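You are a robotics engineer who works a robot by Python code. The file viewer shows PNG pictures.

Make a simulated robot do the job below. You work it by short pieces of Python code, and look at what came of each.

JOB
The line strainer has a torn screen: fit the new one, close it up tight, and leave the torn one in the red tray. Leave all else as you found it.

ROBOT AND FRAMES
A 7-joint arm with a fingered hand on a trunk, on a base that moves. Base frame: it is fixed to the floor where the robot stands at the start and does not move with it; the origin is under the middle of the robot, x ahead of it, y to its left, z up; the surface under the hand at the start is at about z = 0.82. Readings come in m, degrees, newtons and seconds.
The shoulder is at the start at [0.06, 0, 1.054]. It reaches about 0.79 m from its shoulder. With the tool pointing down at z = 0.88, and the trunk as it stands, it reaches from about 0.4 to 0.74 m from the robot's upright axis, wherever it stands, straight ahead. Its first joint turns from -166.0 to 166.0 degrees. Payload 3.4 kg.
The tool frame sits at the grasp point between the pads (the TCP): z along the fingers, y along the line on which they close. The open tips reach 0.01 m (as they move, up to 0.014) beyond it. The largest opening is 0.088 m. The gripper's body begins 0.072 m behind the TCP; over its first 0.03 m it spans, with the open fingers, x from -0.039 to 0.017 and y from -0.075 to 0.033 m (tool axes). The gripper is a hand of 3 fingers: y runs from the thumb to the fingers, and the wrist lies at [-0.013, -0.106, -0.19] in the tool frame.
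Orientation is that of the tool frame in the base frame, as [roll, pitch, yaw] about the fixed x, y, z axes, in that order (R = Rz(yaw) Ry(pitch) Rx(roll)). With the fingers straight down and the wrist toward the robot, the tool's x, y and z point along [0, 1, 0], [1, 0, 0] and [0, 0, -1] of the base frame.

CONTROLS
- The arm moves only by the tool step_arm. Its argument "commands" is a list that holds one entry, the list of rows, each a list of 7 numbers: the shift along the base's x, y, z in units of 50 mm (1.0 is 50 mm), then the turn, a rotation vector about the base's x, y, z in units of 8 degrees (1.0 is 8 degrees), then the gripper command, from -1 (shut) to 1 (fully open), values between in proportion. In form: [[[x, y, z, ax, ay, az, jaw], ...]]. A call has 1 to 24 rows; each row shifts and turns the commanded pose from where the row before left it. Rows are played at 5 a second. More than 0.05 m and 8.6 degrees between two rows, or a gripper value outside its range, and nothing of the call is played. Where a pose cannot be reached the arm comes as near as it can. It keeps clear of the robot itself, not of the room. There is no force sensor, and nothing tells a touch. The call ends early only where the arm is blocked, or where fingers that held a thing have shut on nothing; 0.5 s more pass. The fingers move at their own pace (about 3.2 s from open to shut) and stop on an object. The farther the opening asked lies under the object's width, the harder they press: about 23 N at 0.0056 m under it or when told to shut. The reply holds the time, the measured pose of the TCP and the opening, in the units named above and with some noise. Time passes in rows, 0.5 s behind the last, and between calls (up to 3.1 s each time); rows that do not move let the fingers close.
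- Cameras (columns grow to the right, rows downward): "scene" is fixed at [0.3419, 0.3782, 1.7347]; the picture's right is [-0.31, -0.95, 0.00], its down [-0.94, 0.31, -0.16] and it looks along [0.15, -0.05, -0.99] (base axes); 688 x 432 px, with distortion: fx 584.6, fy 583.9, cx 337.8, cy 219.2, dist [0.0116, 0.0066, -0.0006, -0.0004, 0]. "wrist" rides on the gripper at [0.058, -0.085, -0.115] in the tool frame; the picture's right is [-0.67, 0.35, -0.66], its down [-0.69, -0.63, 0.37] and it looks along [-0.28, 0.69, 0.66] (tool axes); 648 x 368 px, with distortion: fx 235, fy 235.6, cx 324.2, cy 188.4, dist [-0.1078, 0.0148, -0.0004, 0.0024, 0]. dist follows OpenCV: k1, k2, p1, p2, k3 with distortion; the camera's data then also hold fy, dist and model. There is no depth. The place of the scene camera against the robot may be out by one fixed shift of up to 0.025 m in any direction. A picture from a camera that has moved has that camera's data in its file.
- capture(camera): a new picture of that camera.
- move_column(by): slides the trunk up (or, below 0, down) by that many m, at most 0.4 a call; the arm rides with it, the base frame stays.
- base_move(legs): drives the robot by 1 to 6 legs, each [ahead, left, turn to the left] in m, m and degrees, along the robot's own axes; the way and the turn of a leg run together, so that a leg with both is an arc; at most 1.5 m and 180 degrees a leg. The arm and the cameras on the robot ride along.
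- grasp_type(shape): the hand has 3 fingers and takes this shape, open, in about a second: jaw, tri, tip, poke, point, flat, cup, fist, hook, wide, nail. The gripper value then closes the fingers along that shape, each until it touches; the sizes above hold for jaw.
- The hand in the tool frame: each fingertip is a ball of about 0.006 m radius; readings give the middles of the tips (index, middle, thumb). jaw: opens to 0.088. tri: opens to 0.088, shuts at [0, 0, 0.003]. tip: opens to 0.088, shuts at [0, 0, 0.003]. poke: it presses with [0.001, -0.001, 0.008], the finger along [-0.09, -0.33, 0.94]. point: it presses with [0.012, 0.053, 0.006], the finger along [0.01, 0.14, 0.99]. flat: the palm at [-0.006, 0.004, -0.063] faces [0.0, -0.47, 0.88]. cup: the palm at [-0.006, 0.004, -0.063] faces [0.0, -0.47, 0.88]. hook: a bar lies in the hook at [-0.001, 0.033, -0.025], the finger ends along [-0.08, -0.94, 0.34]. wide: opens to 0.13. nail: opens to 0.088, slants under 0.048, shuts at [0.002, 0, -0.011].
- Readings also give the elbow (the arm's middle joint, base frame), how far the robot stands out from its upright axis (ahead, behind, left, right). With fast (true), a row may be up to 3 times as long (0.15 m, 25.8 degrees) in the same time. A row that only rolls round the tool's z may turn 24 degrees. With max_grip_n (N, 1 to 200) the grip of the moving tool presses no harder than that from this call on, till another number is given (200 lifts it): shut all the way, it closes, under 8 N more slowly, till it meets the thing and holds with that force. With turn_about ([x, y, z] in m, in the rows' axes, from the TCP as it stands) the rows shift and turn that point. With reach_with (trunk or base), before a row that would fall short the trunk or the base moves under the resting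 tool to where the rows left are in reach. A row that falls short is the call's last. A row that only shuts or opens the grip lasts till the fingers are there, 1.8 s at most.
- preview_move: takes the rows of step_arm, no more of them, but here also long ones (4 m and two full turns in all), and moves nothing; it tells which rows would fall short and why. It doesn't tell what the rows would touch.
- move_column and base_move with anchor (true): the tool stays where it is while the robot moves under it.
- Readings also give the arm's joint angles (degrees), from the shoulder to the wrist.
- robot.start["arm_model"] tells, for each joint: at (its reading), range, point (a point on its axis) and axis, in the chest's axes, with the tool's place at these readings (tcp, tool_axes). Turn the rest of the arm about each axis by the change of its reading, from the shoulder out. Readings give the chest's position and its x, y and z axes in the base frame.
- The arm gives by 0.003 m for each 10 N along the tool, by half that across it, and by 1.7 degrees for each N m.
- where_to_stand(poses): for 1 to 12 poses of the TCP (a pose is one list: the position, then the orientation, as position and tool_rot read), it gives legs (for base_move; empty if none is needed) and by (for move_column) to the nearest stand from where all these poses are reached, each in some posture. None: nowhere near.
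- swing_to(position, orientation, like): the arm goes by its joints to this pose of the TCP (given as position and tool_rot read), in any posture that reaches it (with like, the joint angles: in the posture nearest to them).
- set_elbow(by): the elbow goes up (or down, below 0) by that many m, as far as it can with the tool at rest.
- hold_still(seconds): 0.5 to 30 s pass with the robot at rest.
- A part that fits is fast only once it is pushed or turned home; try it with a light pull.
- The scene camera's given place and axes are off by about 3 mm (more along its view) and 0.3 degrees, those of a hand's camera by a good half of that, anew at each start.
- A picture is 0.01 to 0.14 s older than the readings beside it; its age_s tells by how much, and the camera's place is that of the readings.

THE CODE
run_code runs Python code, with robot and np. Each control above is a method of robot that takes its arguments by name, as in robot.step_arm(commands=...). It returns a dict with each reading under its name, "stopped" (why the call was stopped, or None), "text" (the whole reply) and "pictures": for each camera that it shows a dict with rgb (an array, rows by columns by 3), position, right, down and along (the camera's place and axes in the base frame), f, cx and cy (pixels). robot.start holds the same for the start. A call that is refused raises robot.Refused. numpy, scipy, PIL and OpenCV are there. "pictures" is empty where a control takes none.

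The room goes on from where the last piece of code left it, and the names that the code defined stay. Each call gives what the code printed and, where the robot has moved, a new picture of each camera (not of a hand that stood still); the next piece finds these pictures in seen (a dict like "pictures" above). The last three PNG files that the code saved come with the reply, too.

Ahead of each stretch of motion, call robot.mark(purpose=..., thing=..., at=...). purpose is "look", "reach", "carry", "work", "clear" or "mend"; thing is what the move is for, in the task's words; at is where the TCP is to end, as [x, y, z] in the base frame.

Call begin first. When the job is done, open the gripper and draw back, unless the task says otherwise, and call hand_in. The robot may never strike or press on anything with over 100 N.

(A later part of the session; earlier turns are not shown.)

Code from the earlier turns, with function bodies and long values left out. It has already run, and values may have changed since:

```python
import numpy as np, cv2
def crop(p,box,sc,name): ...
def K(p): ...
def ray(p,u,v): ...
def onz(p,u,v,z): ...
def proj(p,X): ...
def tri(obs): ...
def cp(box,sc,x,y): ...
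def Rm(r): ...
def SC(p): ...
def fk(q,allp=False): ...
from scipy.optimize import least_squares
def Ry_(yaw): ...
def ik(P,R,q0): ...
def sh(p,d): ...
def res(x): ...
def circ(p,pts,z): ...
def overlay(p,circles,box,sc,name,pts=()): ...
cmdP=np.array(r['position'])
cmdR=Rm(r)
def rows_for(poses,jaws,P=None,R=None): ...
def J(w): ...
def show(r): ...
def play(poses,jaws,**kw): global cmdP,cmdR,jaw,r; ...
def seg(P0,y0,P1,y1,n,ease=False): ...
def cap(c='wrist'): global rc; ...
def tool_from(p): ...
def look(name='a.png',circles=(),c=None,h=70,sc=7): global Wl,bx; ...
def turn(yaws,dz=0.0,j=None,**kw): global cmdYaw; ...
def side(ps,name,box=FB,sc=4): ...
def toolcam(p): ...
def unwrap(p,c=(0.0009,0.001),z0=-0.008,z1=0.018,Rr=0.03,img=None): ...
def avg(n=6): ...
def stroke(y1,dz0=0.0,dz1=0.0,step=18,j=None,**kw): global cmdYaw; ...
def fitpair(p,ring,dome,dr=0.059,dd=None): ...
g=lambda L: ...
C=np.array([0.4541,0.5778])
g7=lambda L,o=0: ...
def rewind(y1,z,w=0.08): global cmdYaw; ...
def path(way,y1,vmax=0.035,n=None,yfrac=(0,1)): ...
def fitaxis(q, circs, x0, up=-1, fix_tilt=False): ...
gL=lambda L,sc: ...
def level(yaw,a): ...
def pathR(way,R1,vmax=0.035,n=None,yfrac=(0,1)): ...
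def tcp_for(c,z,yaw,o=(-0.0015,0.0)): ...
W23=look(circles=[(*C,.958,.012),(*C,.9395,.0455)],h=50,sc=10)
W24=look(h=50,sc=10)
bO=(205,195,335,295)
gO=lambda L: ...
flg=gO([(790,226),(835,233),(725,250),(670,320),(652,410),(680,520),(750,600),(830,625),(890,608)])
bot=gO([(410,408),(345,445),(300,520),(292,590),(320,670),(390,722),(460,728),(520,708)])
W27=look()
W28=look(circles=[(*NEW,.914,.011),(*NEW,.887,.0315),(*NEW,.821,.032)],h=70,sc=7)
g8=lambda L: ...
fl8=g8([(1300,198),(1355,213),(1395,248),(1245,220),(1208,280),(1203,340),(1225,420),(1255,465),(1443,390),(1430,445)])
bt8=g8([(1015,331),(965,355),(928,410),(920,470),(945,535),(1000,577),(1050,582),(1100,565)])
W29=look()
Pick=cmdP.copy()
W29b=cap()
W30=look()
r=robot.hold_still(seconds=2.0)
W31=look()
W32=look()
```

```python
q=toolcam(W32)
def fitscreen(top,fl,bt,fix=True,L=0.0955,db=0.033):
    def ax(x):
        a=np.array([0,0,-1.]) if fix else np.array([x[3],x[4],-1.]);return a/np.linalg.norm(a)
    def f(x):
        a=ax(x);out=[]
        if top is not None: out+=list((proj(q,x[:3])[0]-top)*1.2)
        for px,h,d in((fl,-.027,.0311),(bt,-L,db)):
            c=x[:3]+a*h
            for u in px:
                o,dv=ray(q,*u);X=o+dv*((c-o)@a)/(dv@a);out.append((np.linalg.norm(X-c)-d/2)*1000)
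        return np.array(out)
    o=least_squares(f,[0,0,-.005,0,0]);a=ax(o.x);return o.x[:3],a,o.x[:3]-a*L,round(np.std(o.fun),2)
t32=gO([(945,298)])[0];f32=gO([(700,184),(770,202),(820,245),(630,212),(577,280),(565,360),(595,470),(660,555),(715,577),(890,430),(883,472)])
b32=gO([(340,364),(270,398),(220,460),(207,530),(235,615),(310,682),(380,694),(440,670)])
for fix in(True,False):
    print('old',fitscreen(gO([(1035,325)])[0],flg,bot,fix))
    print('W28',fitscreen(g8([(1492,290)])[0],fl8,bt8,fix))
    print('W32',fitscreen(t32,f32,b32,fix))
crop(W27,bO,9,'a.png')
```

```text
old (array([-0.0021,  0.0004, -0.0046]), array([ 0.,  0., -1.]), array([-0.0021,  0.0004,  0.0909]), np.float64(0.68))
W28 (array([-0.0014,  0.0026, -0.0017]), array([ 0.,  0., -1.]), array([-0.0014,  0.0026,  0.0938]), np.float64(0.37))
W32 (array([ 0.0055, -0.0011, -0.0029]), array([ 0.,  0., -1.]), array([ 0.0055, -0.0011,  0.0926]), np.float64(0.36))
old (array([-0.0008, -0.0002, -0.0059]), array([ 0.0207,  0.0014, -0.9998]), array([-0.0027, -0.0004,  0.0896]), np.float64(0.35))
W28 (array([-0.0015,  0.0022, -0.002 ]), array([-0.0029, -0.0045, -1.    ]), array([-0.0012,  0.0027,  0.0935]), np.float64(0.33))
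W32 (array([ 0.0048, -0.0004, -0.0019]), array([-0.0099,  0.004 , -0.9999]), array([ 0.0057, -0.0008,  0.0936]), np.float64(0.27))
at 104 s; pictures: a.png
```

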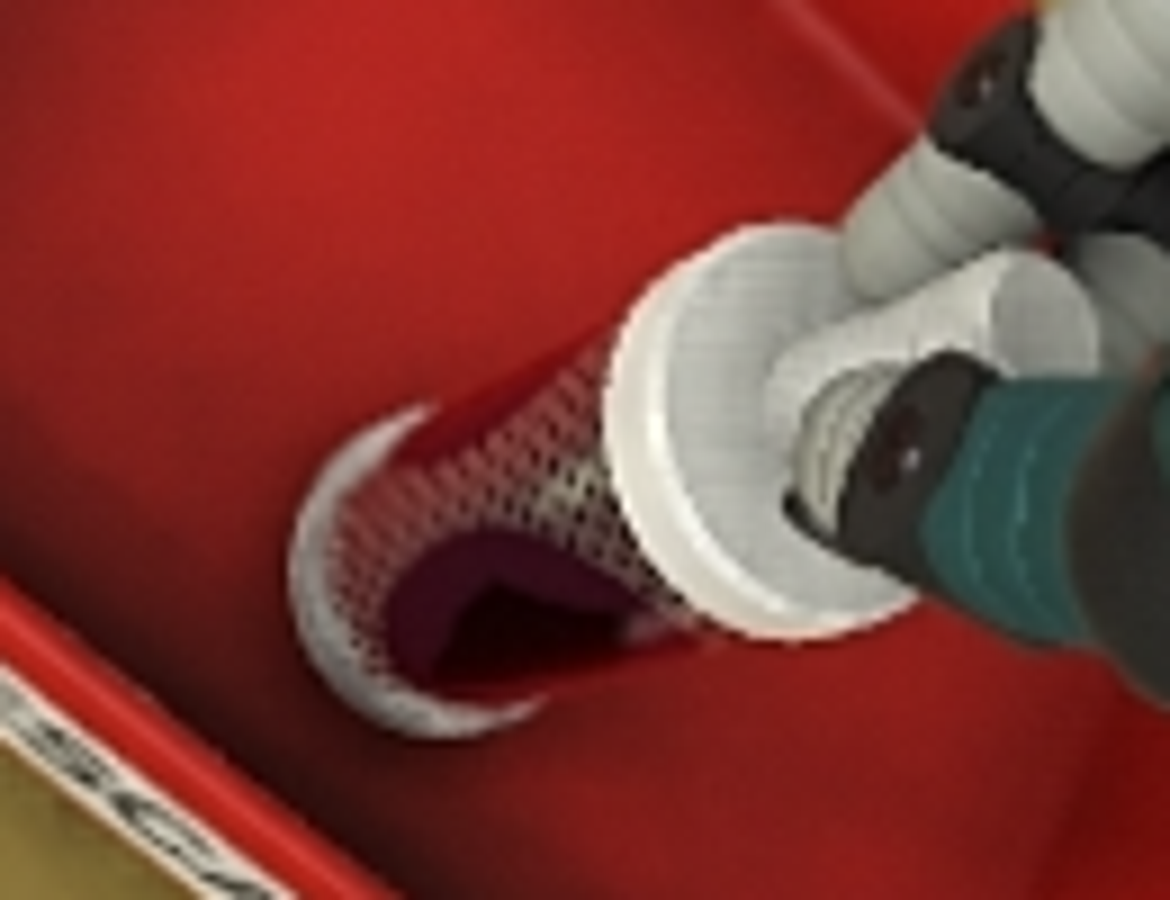

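```python
P=cmdP+cmdR@np.array([0.0053,-0.001,0.0038])
robot.mark(purpose='mend',thing='new screen',at=[*map(float,P)])
play([(P,cmdR)],[J(.022)])
W33=look();crop(W33,bO,9,'a.png')
```

```text
t 104.7 pos [0.5039, 0.2437, 0.9085] rot [-179.7, 0.1, 85.4] open 0.0232 q [62.5, 15.0, 26.1, 122.5, 7.2, 8.1, -19.7] stop None 
   err mm [ 1.  -0.8 -0.9] rot err [-0.07  0.31  0.4 ] tips [[0.0044, 0.0147, 0.003], [-0.0096, 0.0174, 0.0042], [-0.0001, -0.0166, 0.0029]]
now [0.5034 0.2426 0.9084] err [ 0.4 -1.8 -1. ] [-0.04  0.37  0.2 ]
(243, 162, 383, 302)
at 105 s; pictures: scene, wrist, a.png
```

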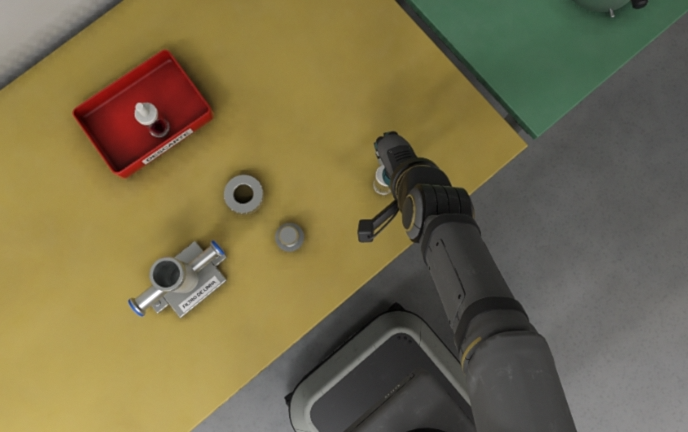

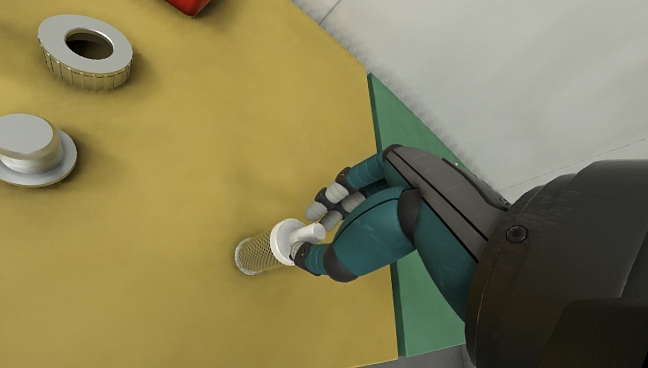

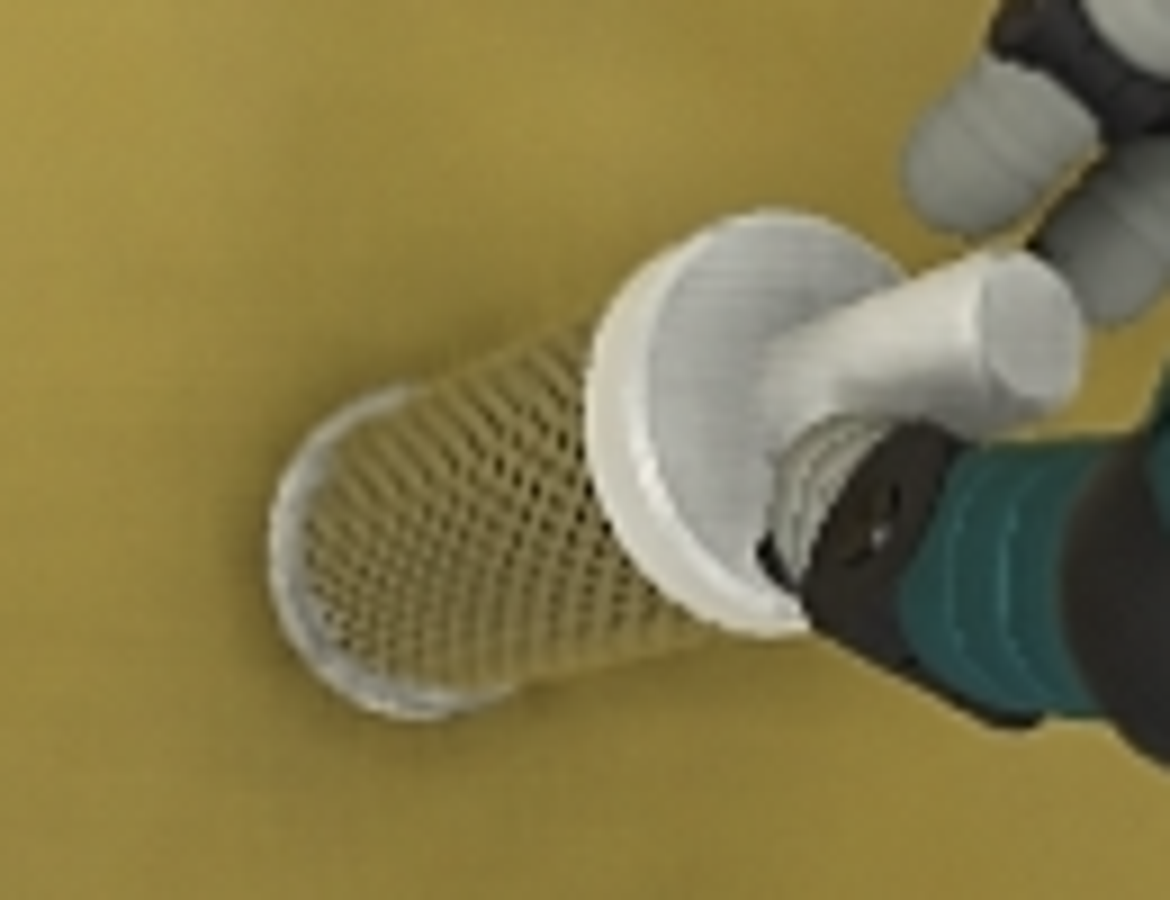

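```python
t33=gO([(1030,326)])[0];f33=gO([(780,210),(850,230),(900,272),(710,240),(657,310),(645,390),(675,500),(735,580),(790,605)])
b33=gO([(410,383),(335,415),(283,480),(270,550),(298,638),(370,706),(440,718),(505,695)])
print(fitscreen(t33,f33,b33,True),fitscreen(t33,f33,b33,False))
play([(cmdP.copy(),cmdR)]*2,[-1.0]*2,max_grip_n=6)
W34=look();side([W33,W34],'a.png',box=bO,sc=7)
```

```text
(array([-0.    , -0.0003, -0.0063]), array([ 0.,  0., -1.]), array([-0.    , -0.0003,  0.0892]), np.float64(0.3)) (array([-0.0003, -0.0002, -0.0061]), array([-0.0035,  0.    , -1.    ]), array([ 0.0001, -0.0002,  0.0894]), np.float64(0.28))
t 106.7 pos [0.5033, 0.2423, 0.9091] rot [-179.7, 0.1, 85.4] open 0.0037 q [62.6, 14.9, 26.3, 122.5, 7.2, 8.2, -19.7] stop None 
   err mm [ 0.4 -2.2 -0.3] rot err [-0.07  0.31  0.4 ] tips [[0.0053, 0.0078, 0.0038], [-0.0087, 0.0038, 0.0025], [-0.0004, -0.012, 0.0033]]
now [0.5032 0.2425 0.909 ] err [ 0.3 -1.9 -0.4] [-0.04  0.36  0.19]
(243, 162, 383, 302)
at 107 s; pictures: scene, wrist, a.png
```

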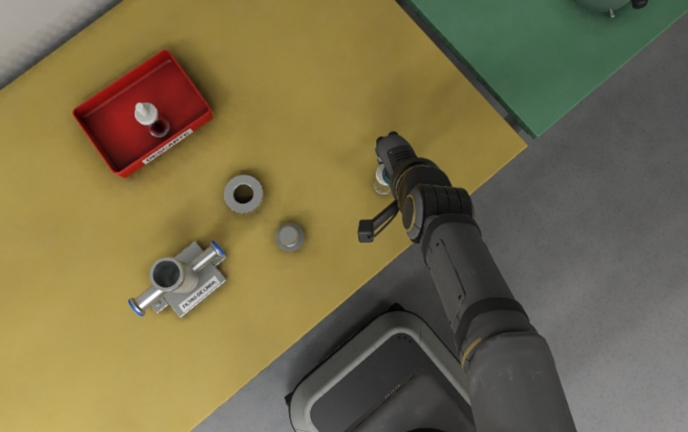

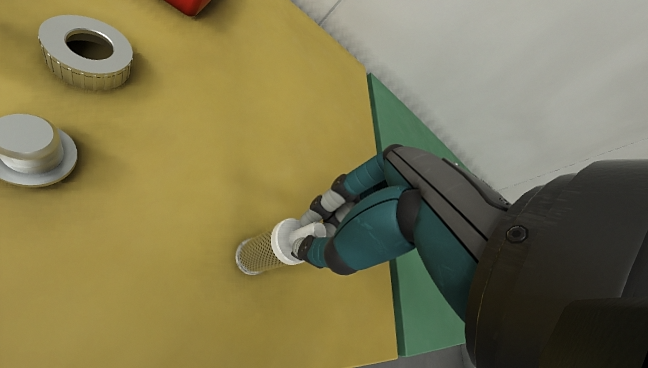

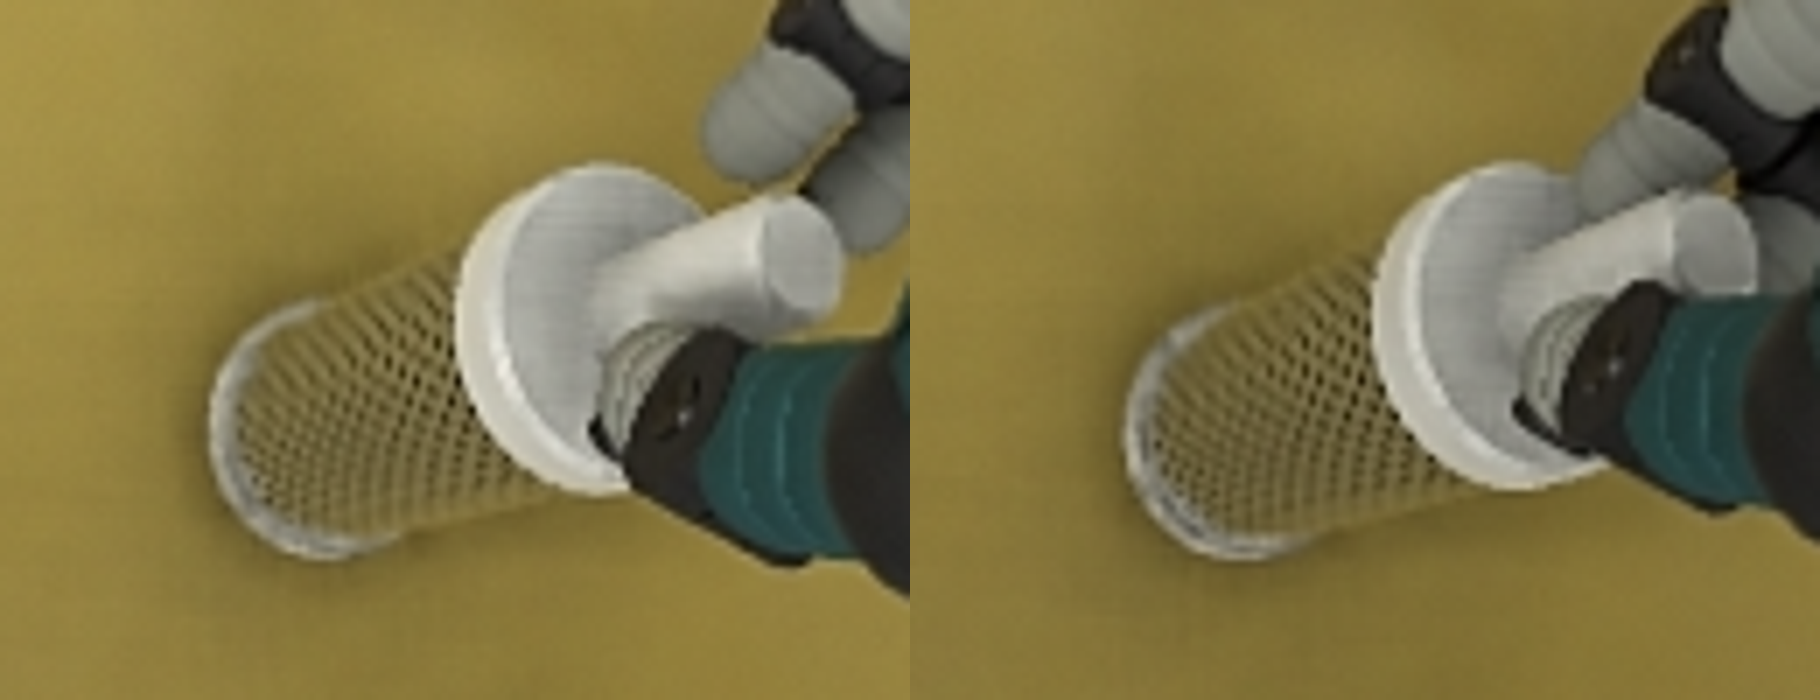

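```python
robot.mark(purpose='carry',thing='new screen',at=[*map(float,C),1.036])
Pick=cmdP.copy()
play([(Pick+[0,0,d],cmdR) for d in(0.003,0.008)],[-1.0]*2)
W35=look();side([W34,W35],'a.png',box=bO,sc=7)
ps=pathR([[*Pick[:2],0.96],[0.49,0.33,1.04],[0.462,0.52,1.056],[*C,1.05]],Ry_(115),vmax=0.035,yfrac=(0.1,.9))
print(np.array([p for p,_ in ps]))
```

```text
t 107.6 pos [0.5027, 0.2431, 0.9173] rot [-179.7, 0.1, 85.3] open 0.0048 q [62.8, 13.7, 26.6, 122.3, 7.6, 9.5, -19.7] stop None 
   err mm [-0.2 -1.4 -0.1] rot err [-0.07  0.31  0.3 ] tips [[0.0053, 0.0078, 0.0038], [-0.0087, 0.0038, 0.0025], [0.0005, -0.0121, 0.0021]]
now [0.5034 0.2442 0.9169] err [ 0.4 -0.2 -0.5] [0.04 0.34 0.18]
(243, 162, 383, 302)
[[0.5029 0.2445 0.9214]
 [0.5029 0.2445 0.9326]
 [0.5029 0.2445 0.9491]
 [0.5028 0.2454 0.9679]
 [0.5011 0.2566 0.9903]
 [0.4976 0.2798 1.0139]
 [0.493  0.3101 1.0331]
 [0.4886 0.3395 1.0417]
 [0.4839 0.3706 1.0464]
 [0.4789 0.4041 1.0503]
 [0.4738 0.4383 1.0531]
 [0.469  0.4711 1.0549]
 [0.4647 0.501  1.0558]
 [0.4611 0.5266 1.0559]
 [0.4582 0.5477 1.0542]
 [0.456  0.5639 1.0521]
 [0.4546 0.5742 1.0505]
 [0.4541 0.5778 1.05  ]]
at 108 s; pictures: scene, wrist, a.png
```

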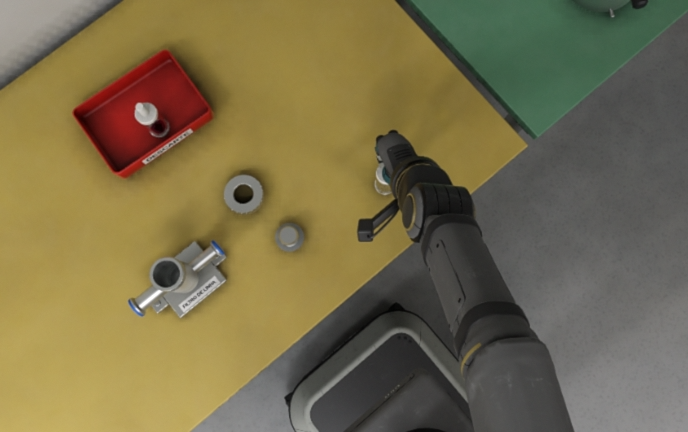

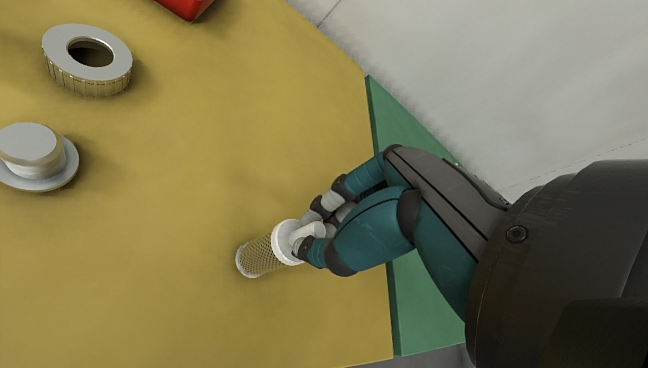

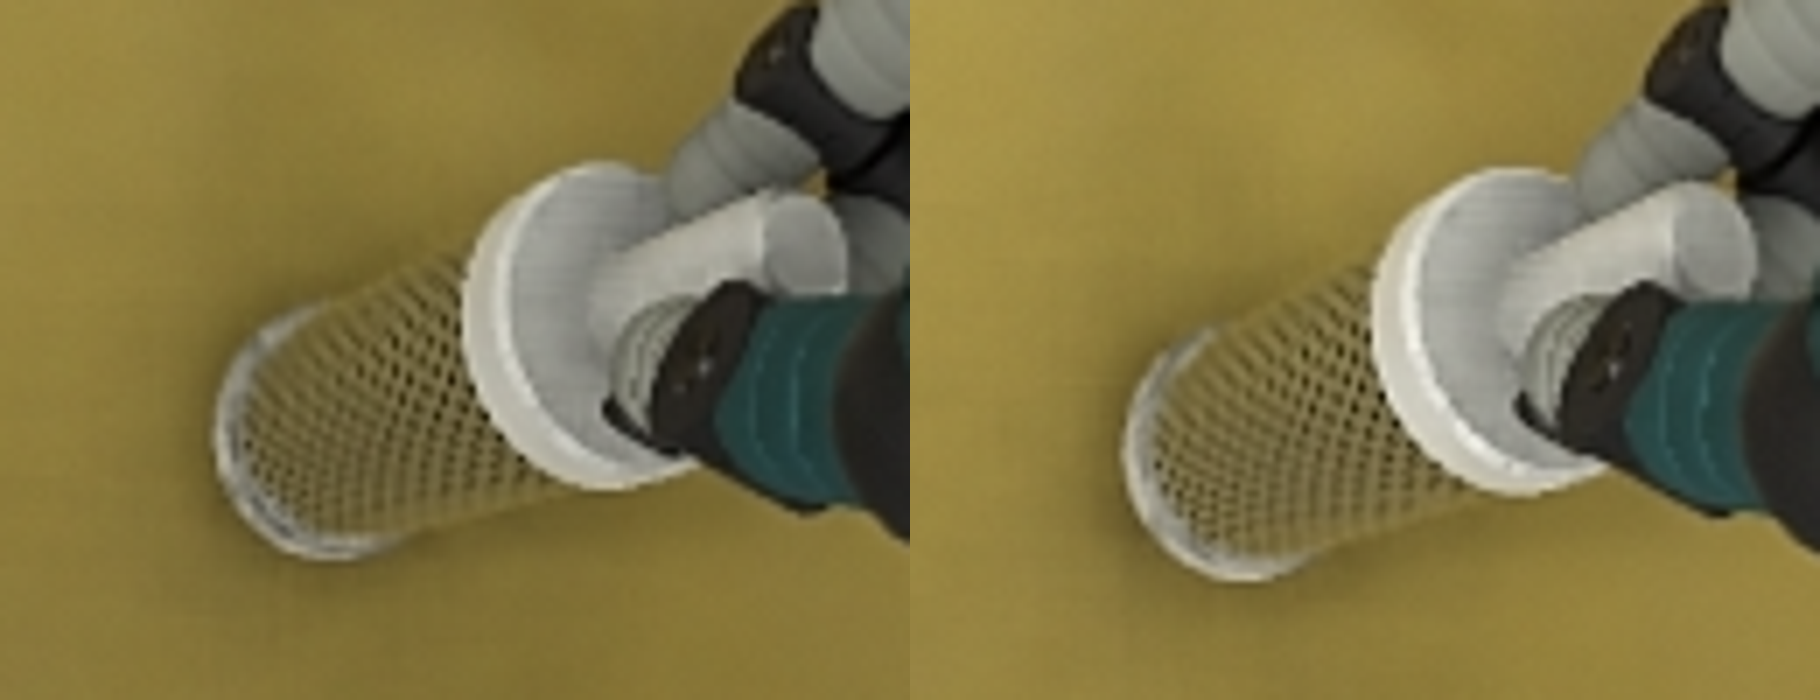

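```python
ps=pathR([[*Pick[:2],0.96],[0.49,0.33,1.035],[0.462,0.52,1.05],[*(C+[0,.001]),1.042]],Ry_(115),vmax=0.035,yfrac=(0.1,.9))
play(ps,[-1.0]*len(ps));cmdYaw=115
W36=look();crop(W36,bO,9,'a.png');side([W35,W36],'b.png',box=bO,sc=7)
```

```text
t 111.6 pos [0.4533, 0.5778, 1.0427] rot [179.9, -0.1, 115.1] open 0.0041 q [87.9, -12.6, 92.6, 109.9, 17.2, 33.1, -5.7] stop None 
   err mm [-0.8 -1.   0.7] rot err [ 0.13 -0.05  0.1 ] tips [[0.0054, 0.0086, 0.0033], [-0.0087, 0.0038, 0.0025], [0.0013, -0.0115, 0.003]]
now [0.4535 0.5777 1.0422] err [-0.6 -1.1  0.2] [ 0.24  0.07 -0.04]
(243, 162, 383, 302)
at 112 s; pictures: scene, wrist, a.png, b.png
```

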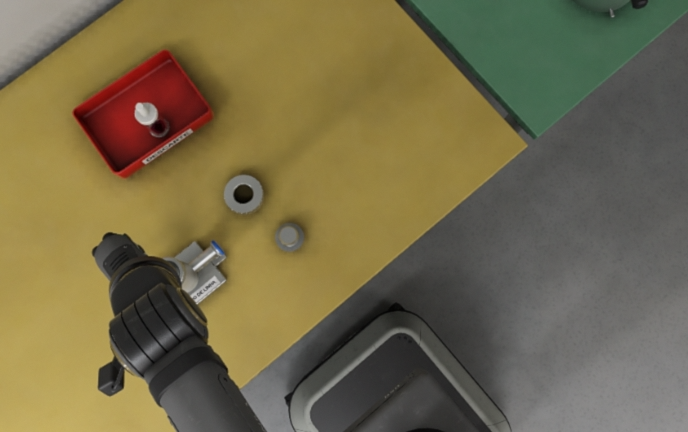

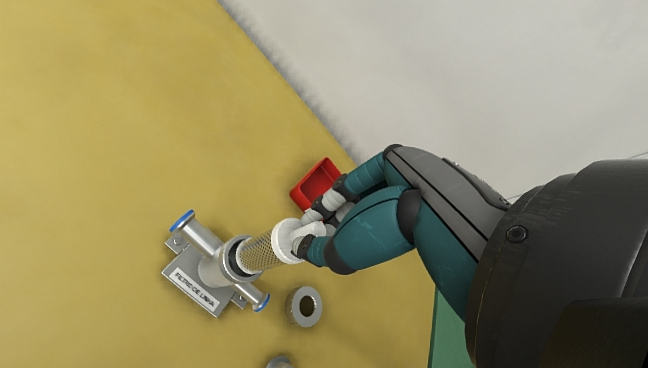

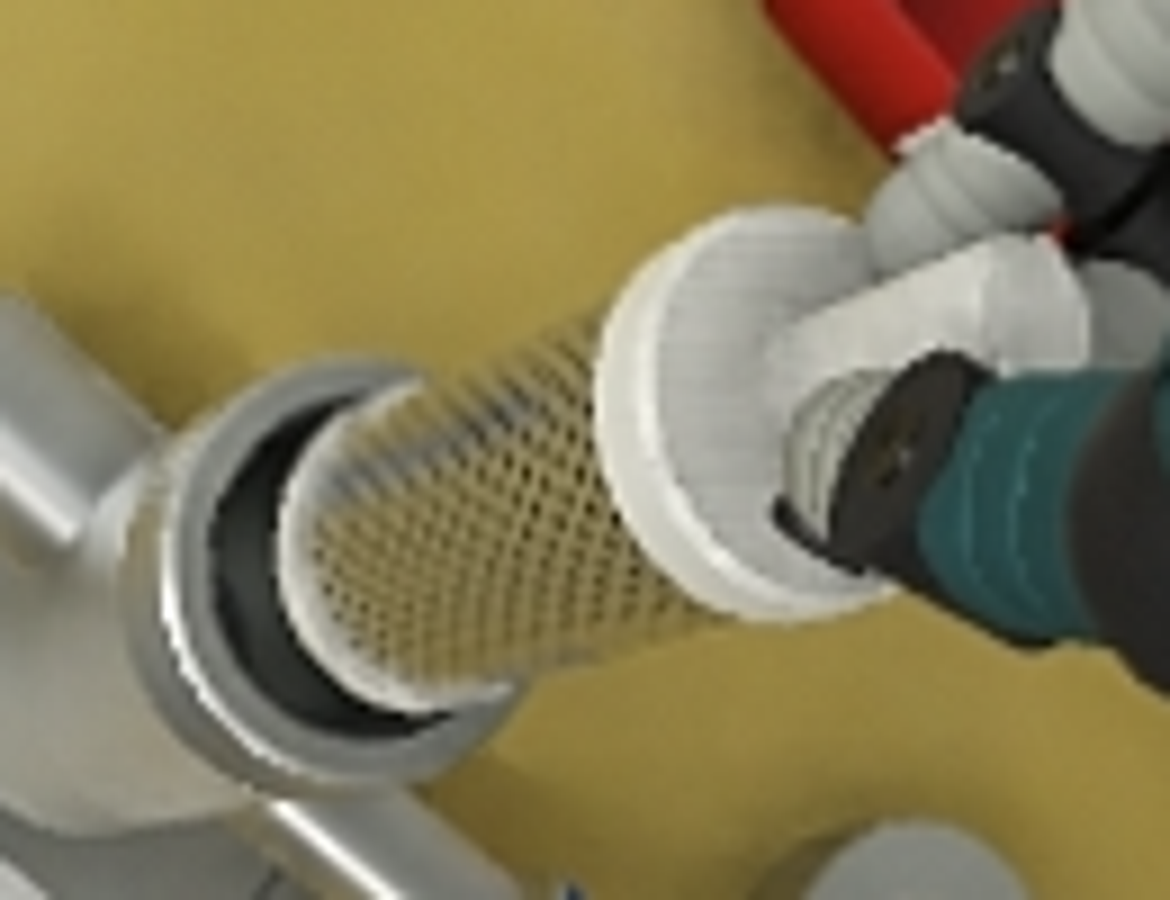

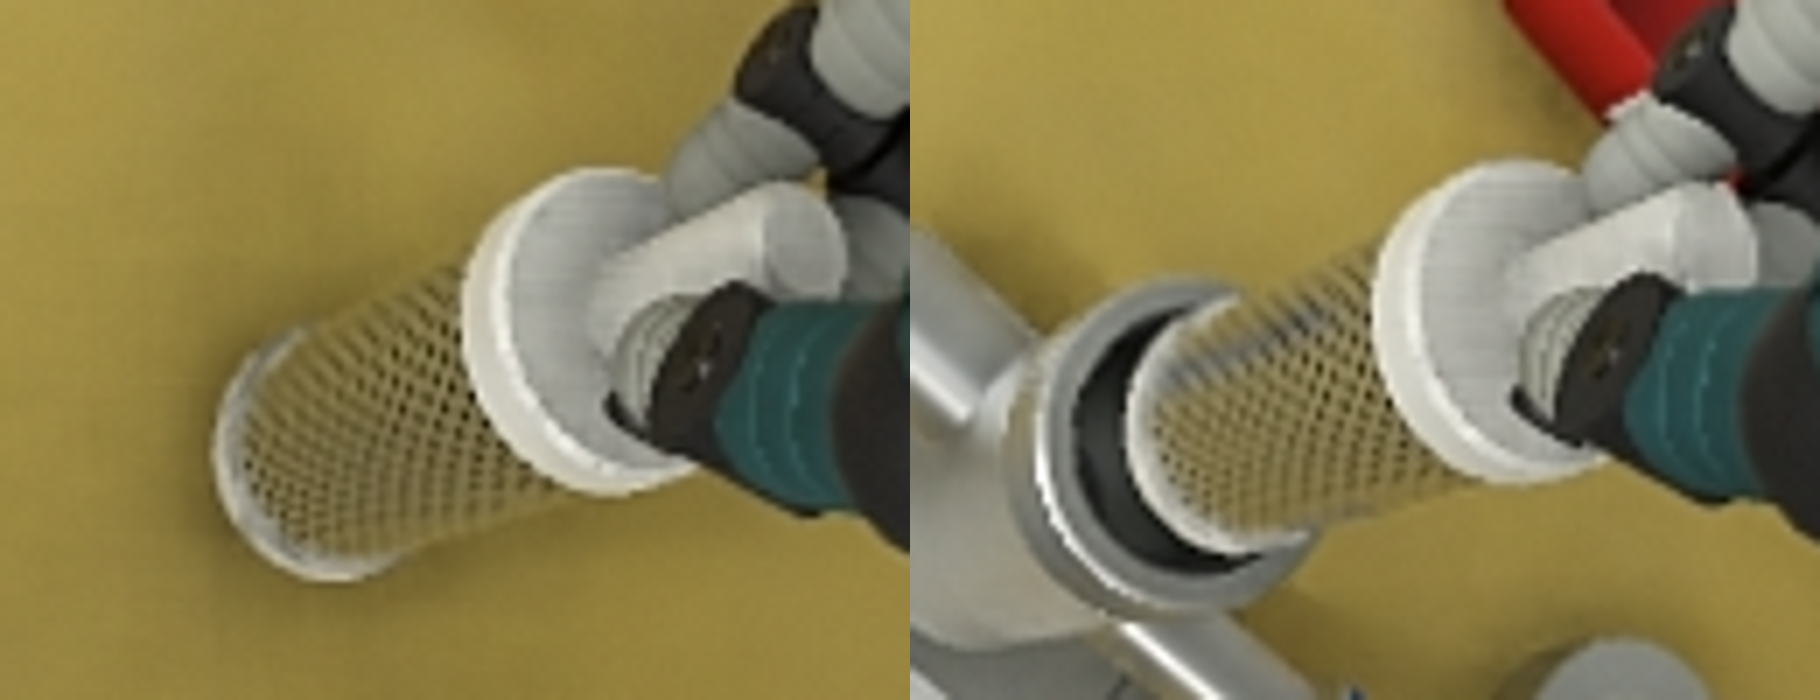

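```python
t36=gO([(1036,310)])[0];f36=gO([(790,207),(855,222),(720,235),(668,305),(655,390),(685,500),(750,580),(820,605),(885,595)])
b36=gO([(415,381),(340,418),(291,480),(278,550),(305,635),(378,700),(445,713),(508,693)])
print(fitscreen(t36,f36,b36,True),'\n',fitscreen(t36,f36,b36,False))
m36=gO([(350,395),(285,420),(230,480),(209,560),(230,645),(290,712),(370,738),(440,722)])
m26=gO([(335,412),(265,435),(210,495),(187,575),(208,660),(268,725),(340,749),(400,738)])
for z in(.100,.103,.106):print(z,circ(q,m36,z),circ(q,m26,z+.0083))
for z in(.088,.089,.09):print(z,circ(q,b36,z),circ(q,bot,z))
```

```text
(array([-0.0003,  0.0005, -0.0065]), array([ 0.,  0., -1.]), array([-0.0003,  0.0005,  0.089 ]), np.float64(0.35)) 
 (array([-0.0002,  0.0006, -0.0065]), array([ 0.0027,  0.0022, -1.    ]), array([-0.0004,  0.0004,  0.089 ]), np.float64(0.34))
0.1 [ 0.0009 -0.0006  0.0356  0.0001] [ 0.0001 -0.0003  0.0358  0.0001]
0.103 [0.0001 0.0006 0.0361 0.0001] [-0.0007  0.0008  0.0363  0.0001]
0.106 [-0.0007  0.0018  0.0366  0.0001] [-0.0014  0.002   0.0367  0.0001]
0.088 [-0.0001  0.0001  0.0331  0.0002] [-0.002  -0.0013  0.0323  0.0002]
0.089 [-0.0004  0.0005  0.0333  0.0002] [-0.0023 -0.0009  0.0324  0.0002]
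0.09 [-0.0007  0.001   0.0334  0.0002] [-0.0026 -0.0004  0.0326  0.0002]
at 112 s; pictures: none, as the robot has not moved
```

```python
Pi=cmdP+cmdR@np.array([0.0004,0.0001,0]);xy=Pi[:2].copy()
robot.mark(purpose='carry',thing='new screen',at=[*map(float,xy),0.95])
play([(np.r_[xy,z],cmdR) for z in(1.037,1.032,1.028,1.024,1.02)],[-1.0]*5)
W37=look()
if r['position'][2]<cmdP[2]+0.002 and tool_from(W37)[0][2]<cmdP[2]+0.002: print('free')
side([W36,W37],'a.png',box=bO,sc=7)
```

```text
t 112.9 pos [0.4548, 0.5763, 1.0199] rot [179.9, -0.1, 115.1] open 0.0057 q [94.2, -13.5, 99.2, 112.5, 20.0, 29.1, -8.0] stop None 
   err mm [ 0.8 -2.9 -0.1] rot err [ 0.13 -0.05  0.1 ] tips [[0.0054, 0.0086, 0.0033], [-0.01, 0.0041, 0.0033], [0.0002, -0.0111, 0.0024]]
now [0.4538 0.5776 1.0197] err [-0.3 -1.6 -0.3] [ 0.23  0.12 -0.09]
(243, 162, 383, 302)
free
at 113 s; pictures: scene, wrist, a.png
```

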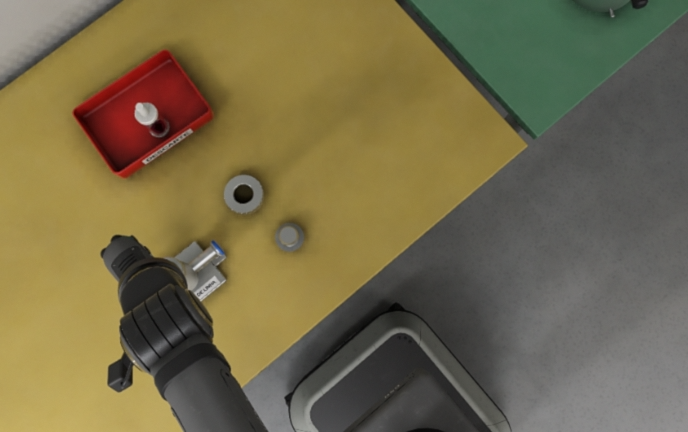

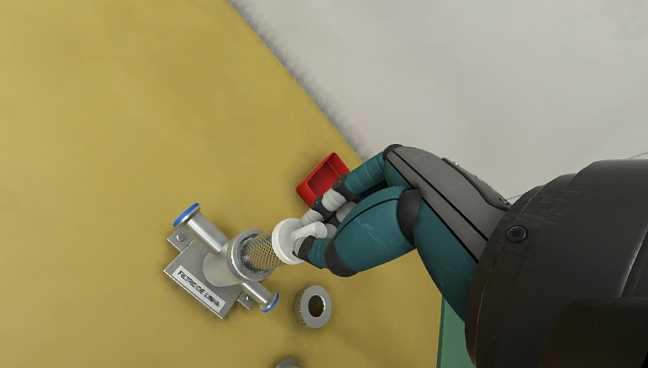

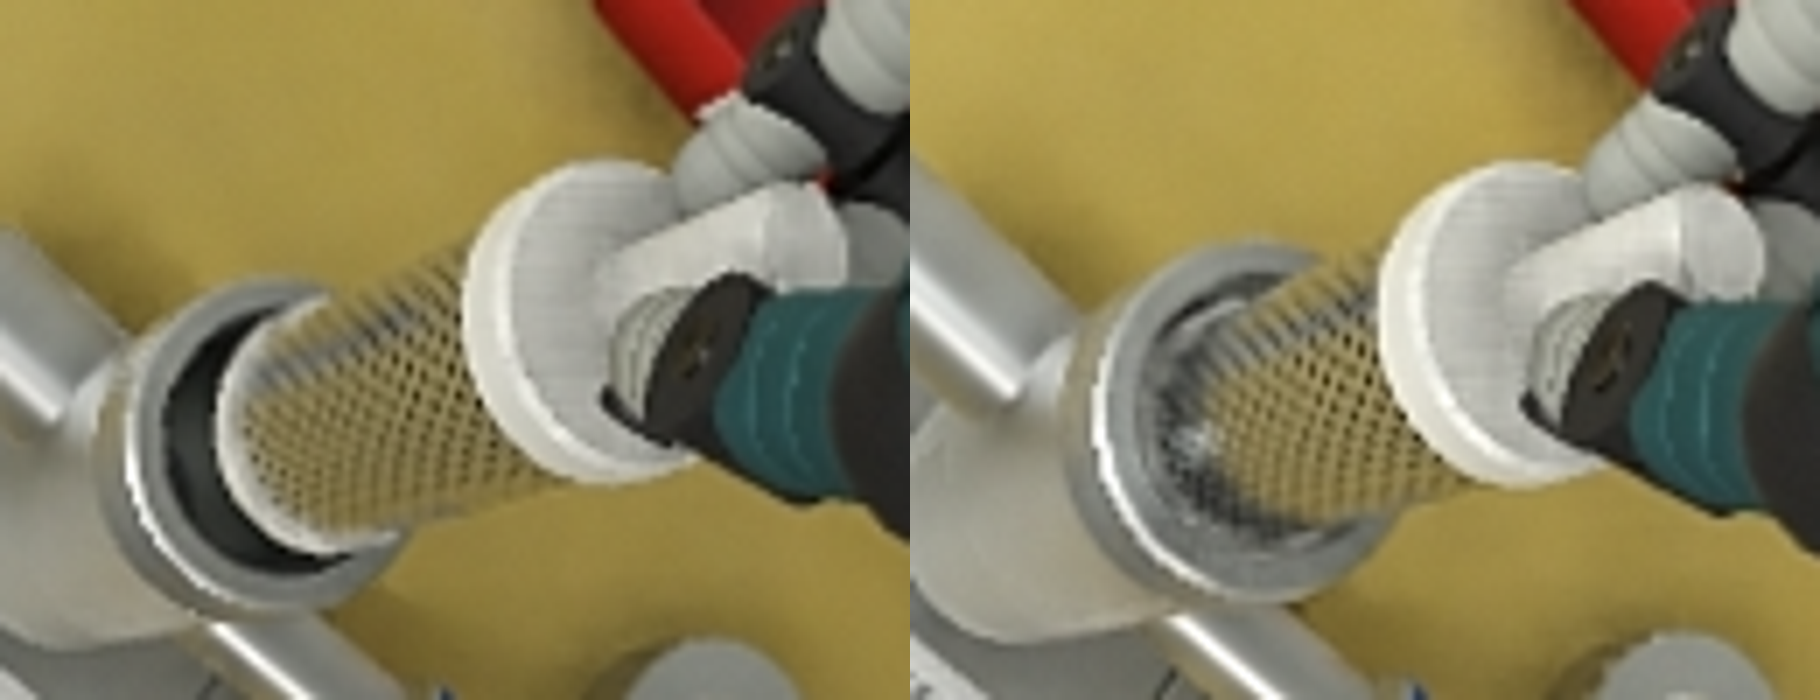

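```python
play([(np.r_[xy,z],cmdR) for z in(1.012,1.002,.992,.982,.974,.968,.963,.958,.954,.951,.948)],[-1.0]*11)
W38=look();side([W24,W38],'a.png',box=(255,185,355,285),sc=9)
```

```text
t 115.8 pos [0.455, 0.578, 0.9488] rot [179.8, -0.2, 115.1] open 0.0039 q [114.4, -17.9, 120.7, 118.4, 34.9, 17.5, -20.9] stop None 
   err mm [ 1.  -1.2  0.8] rot err [ 0.27 -0.1   0.1 ] tips [[0.0049, 0.0078, 0.0035], [-0.0086, 0.0046, 0.0029], [-0.0002, -0.0126, 0.0031]]
now [0.4555 0.5795 0.9483] err [1.4 0.3 0.3] [ 0.34  0.04 -0.02]
(243, 162, 383, 302)
at 116 s; pictures: scene, wrist, a.png
```

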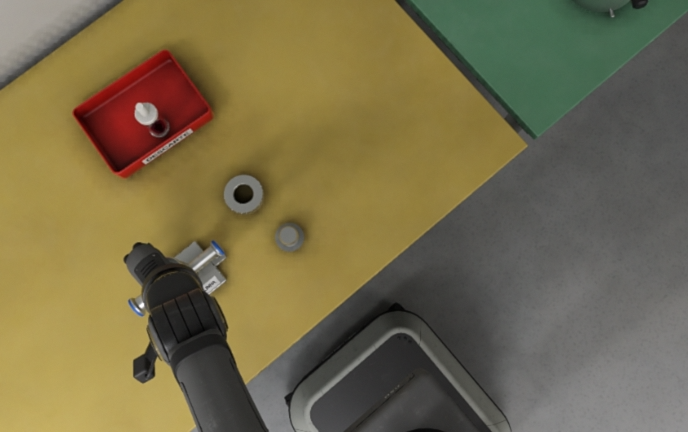

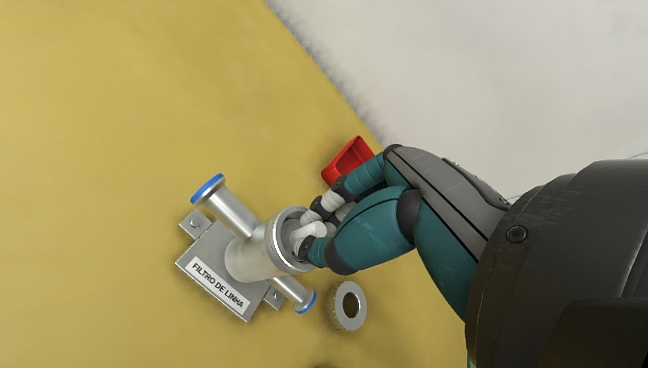

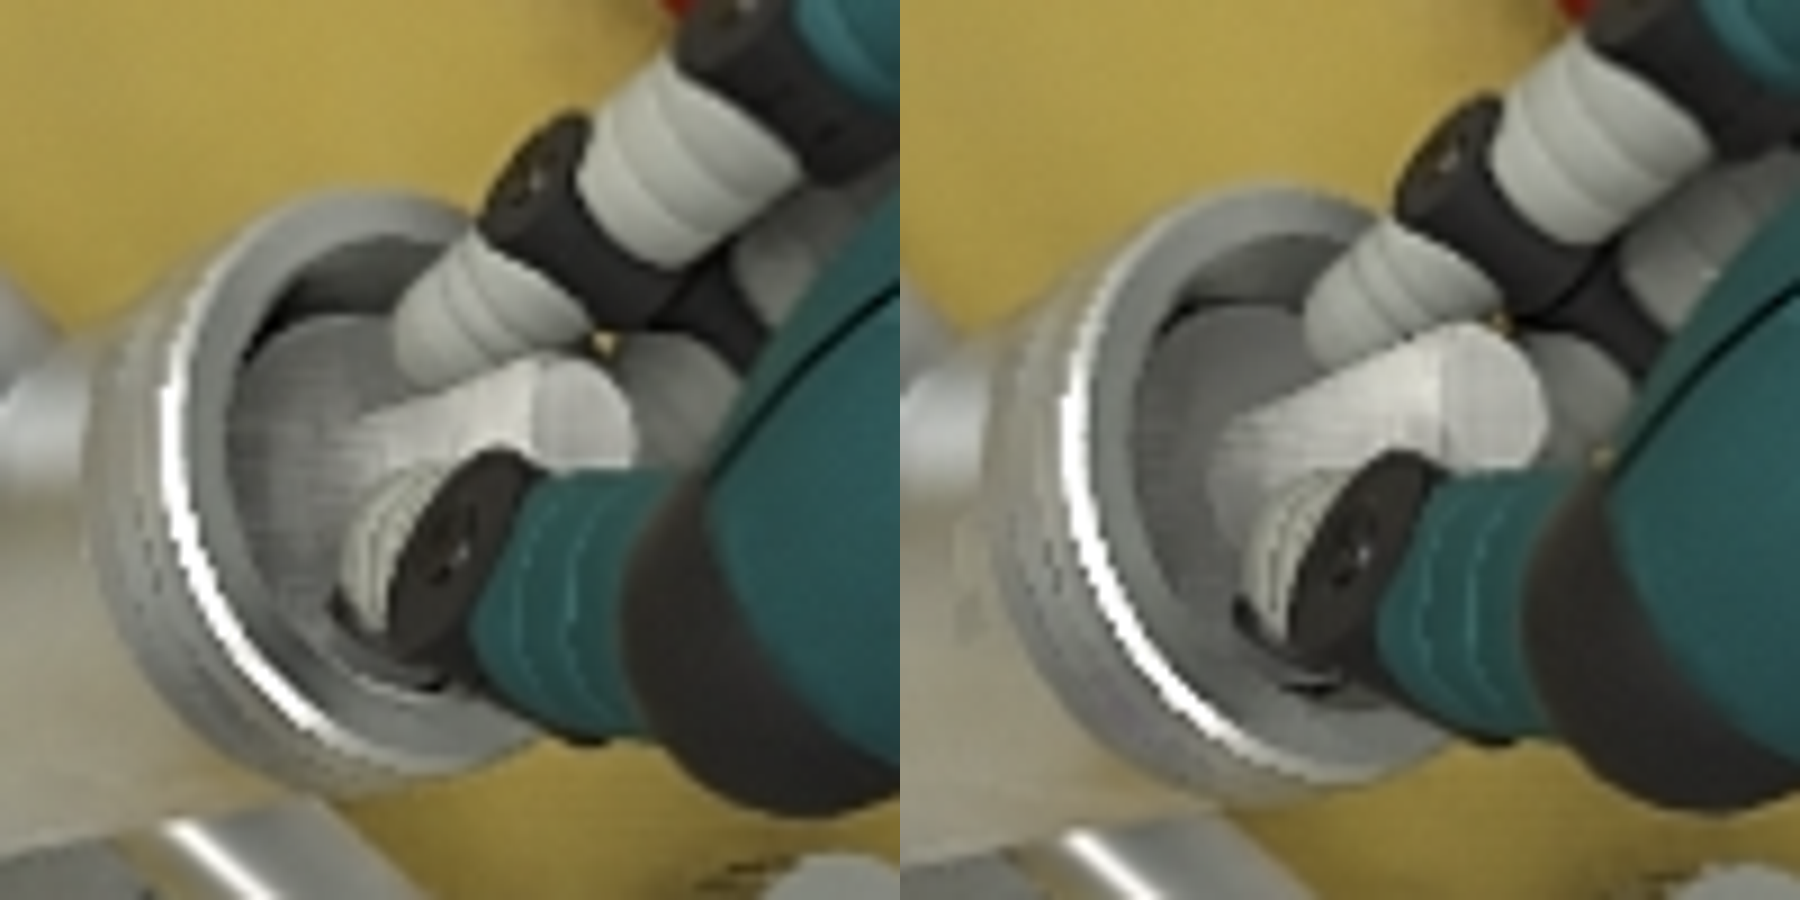

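```python
robot.mark(purpose='clear',thing='new screen',at=[*map(float,xy),0.955])
play([(cmdP.copy(),cmdR),(np.r_[xy,0.955],cmdR)],[J(.014),J(.02)])
print(r['elbow'])
W39=look();side([W23,W39],'a.png',box=(255,185,355,285),sc=9)
S9=cap('scene');bN=(215,165,315,260);crop(S9,bN,10,'b.png')
crop(W35,(0,10,150,200),6,'c.png')
```

```text
t 117.7 pos [0.4541, 0.5783, 0.9552] rot [179.9, -0.1, 115.1] open 0.0222 q [112.2, -17.5, 118.4, 118.2, 33.3, 18.5, -19.4] stop None 
   err mm [ 0.1 -0.9  0.2] rot err [ 0.13 -0.05  0.1 ] tips [[0.0045, 0.0157, 0.0025], [-0.0092, 0.0156, 0.0049], [0.0, -0.0184, 0.0019]]
[0.1068, 0.4251, 1.2968]
now [0.4537 0.5787 0.9529] err [-0.4 -0.5 -2.1] [ 0.28  0.07 -0.18]
(243, 162, 383, 302)
at 118 s; pictures: scene, wrist, a.png, b.png, c.png
```

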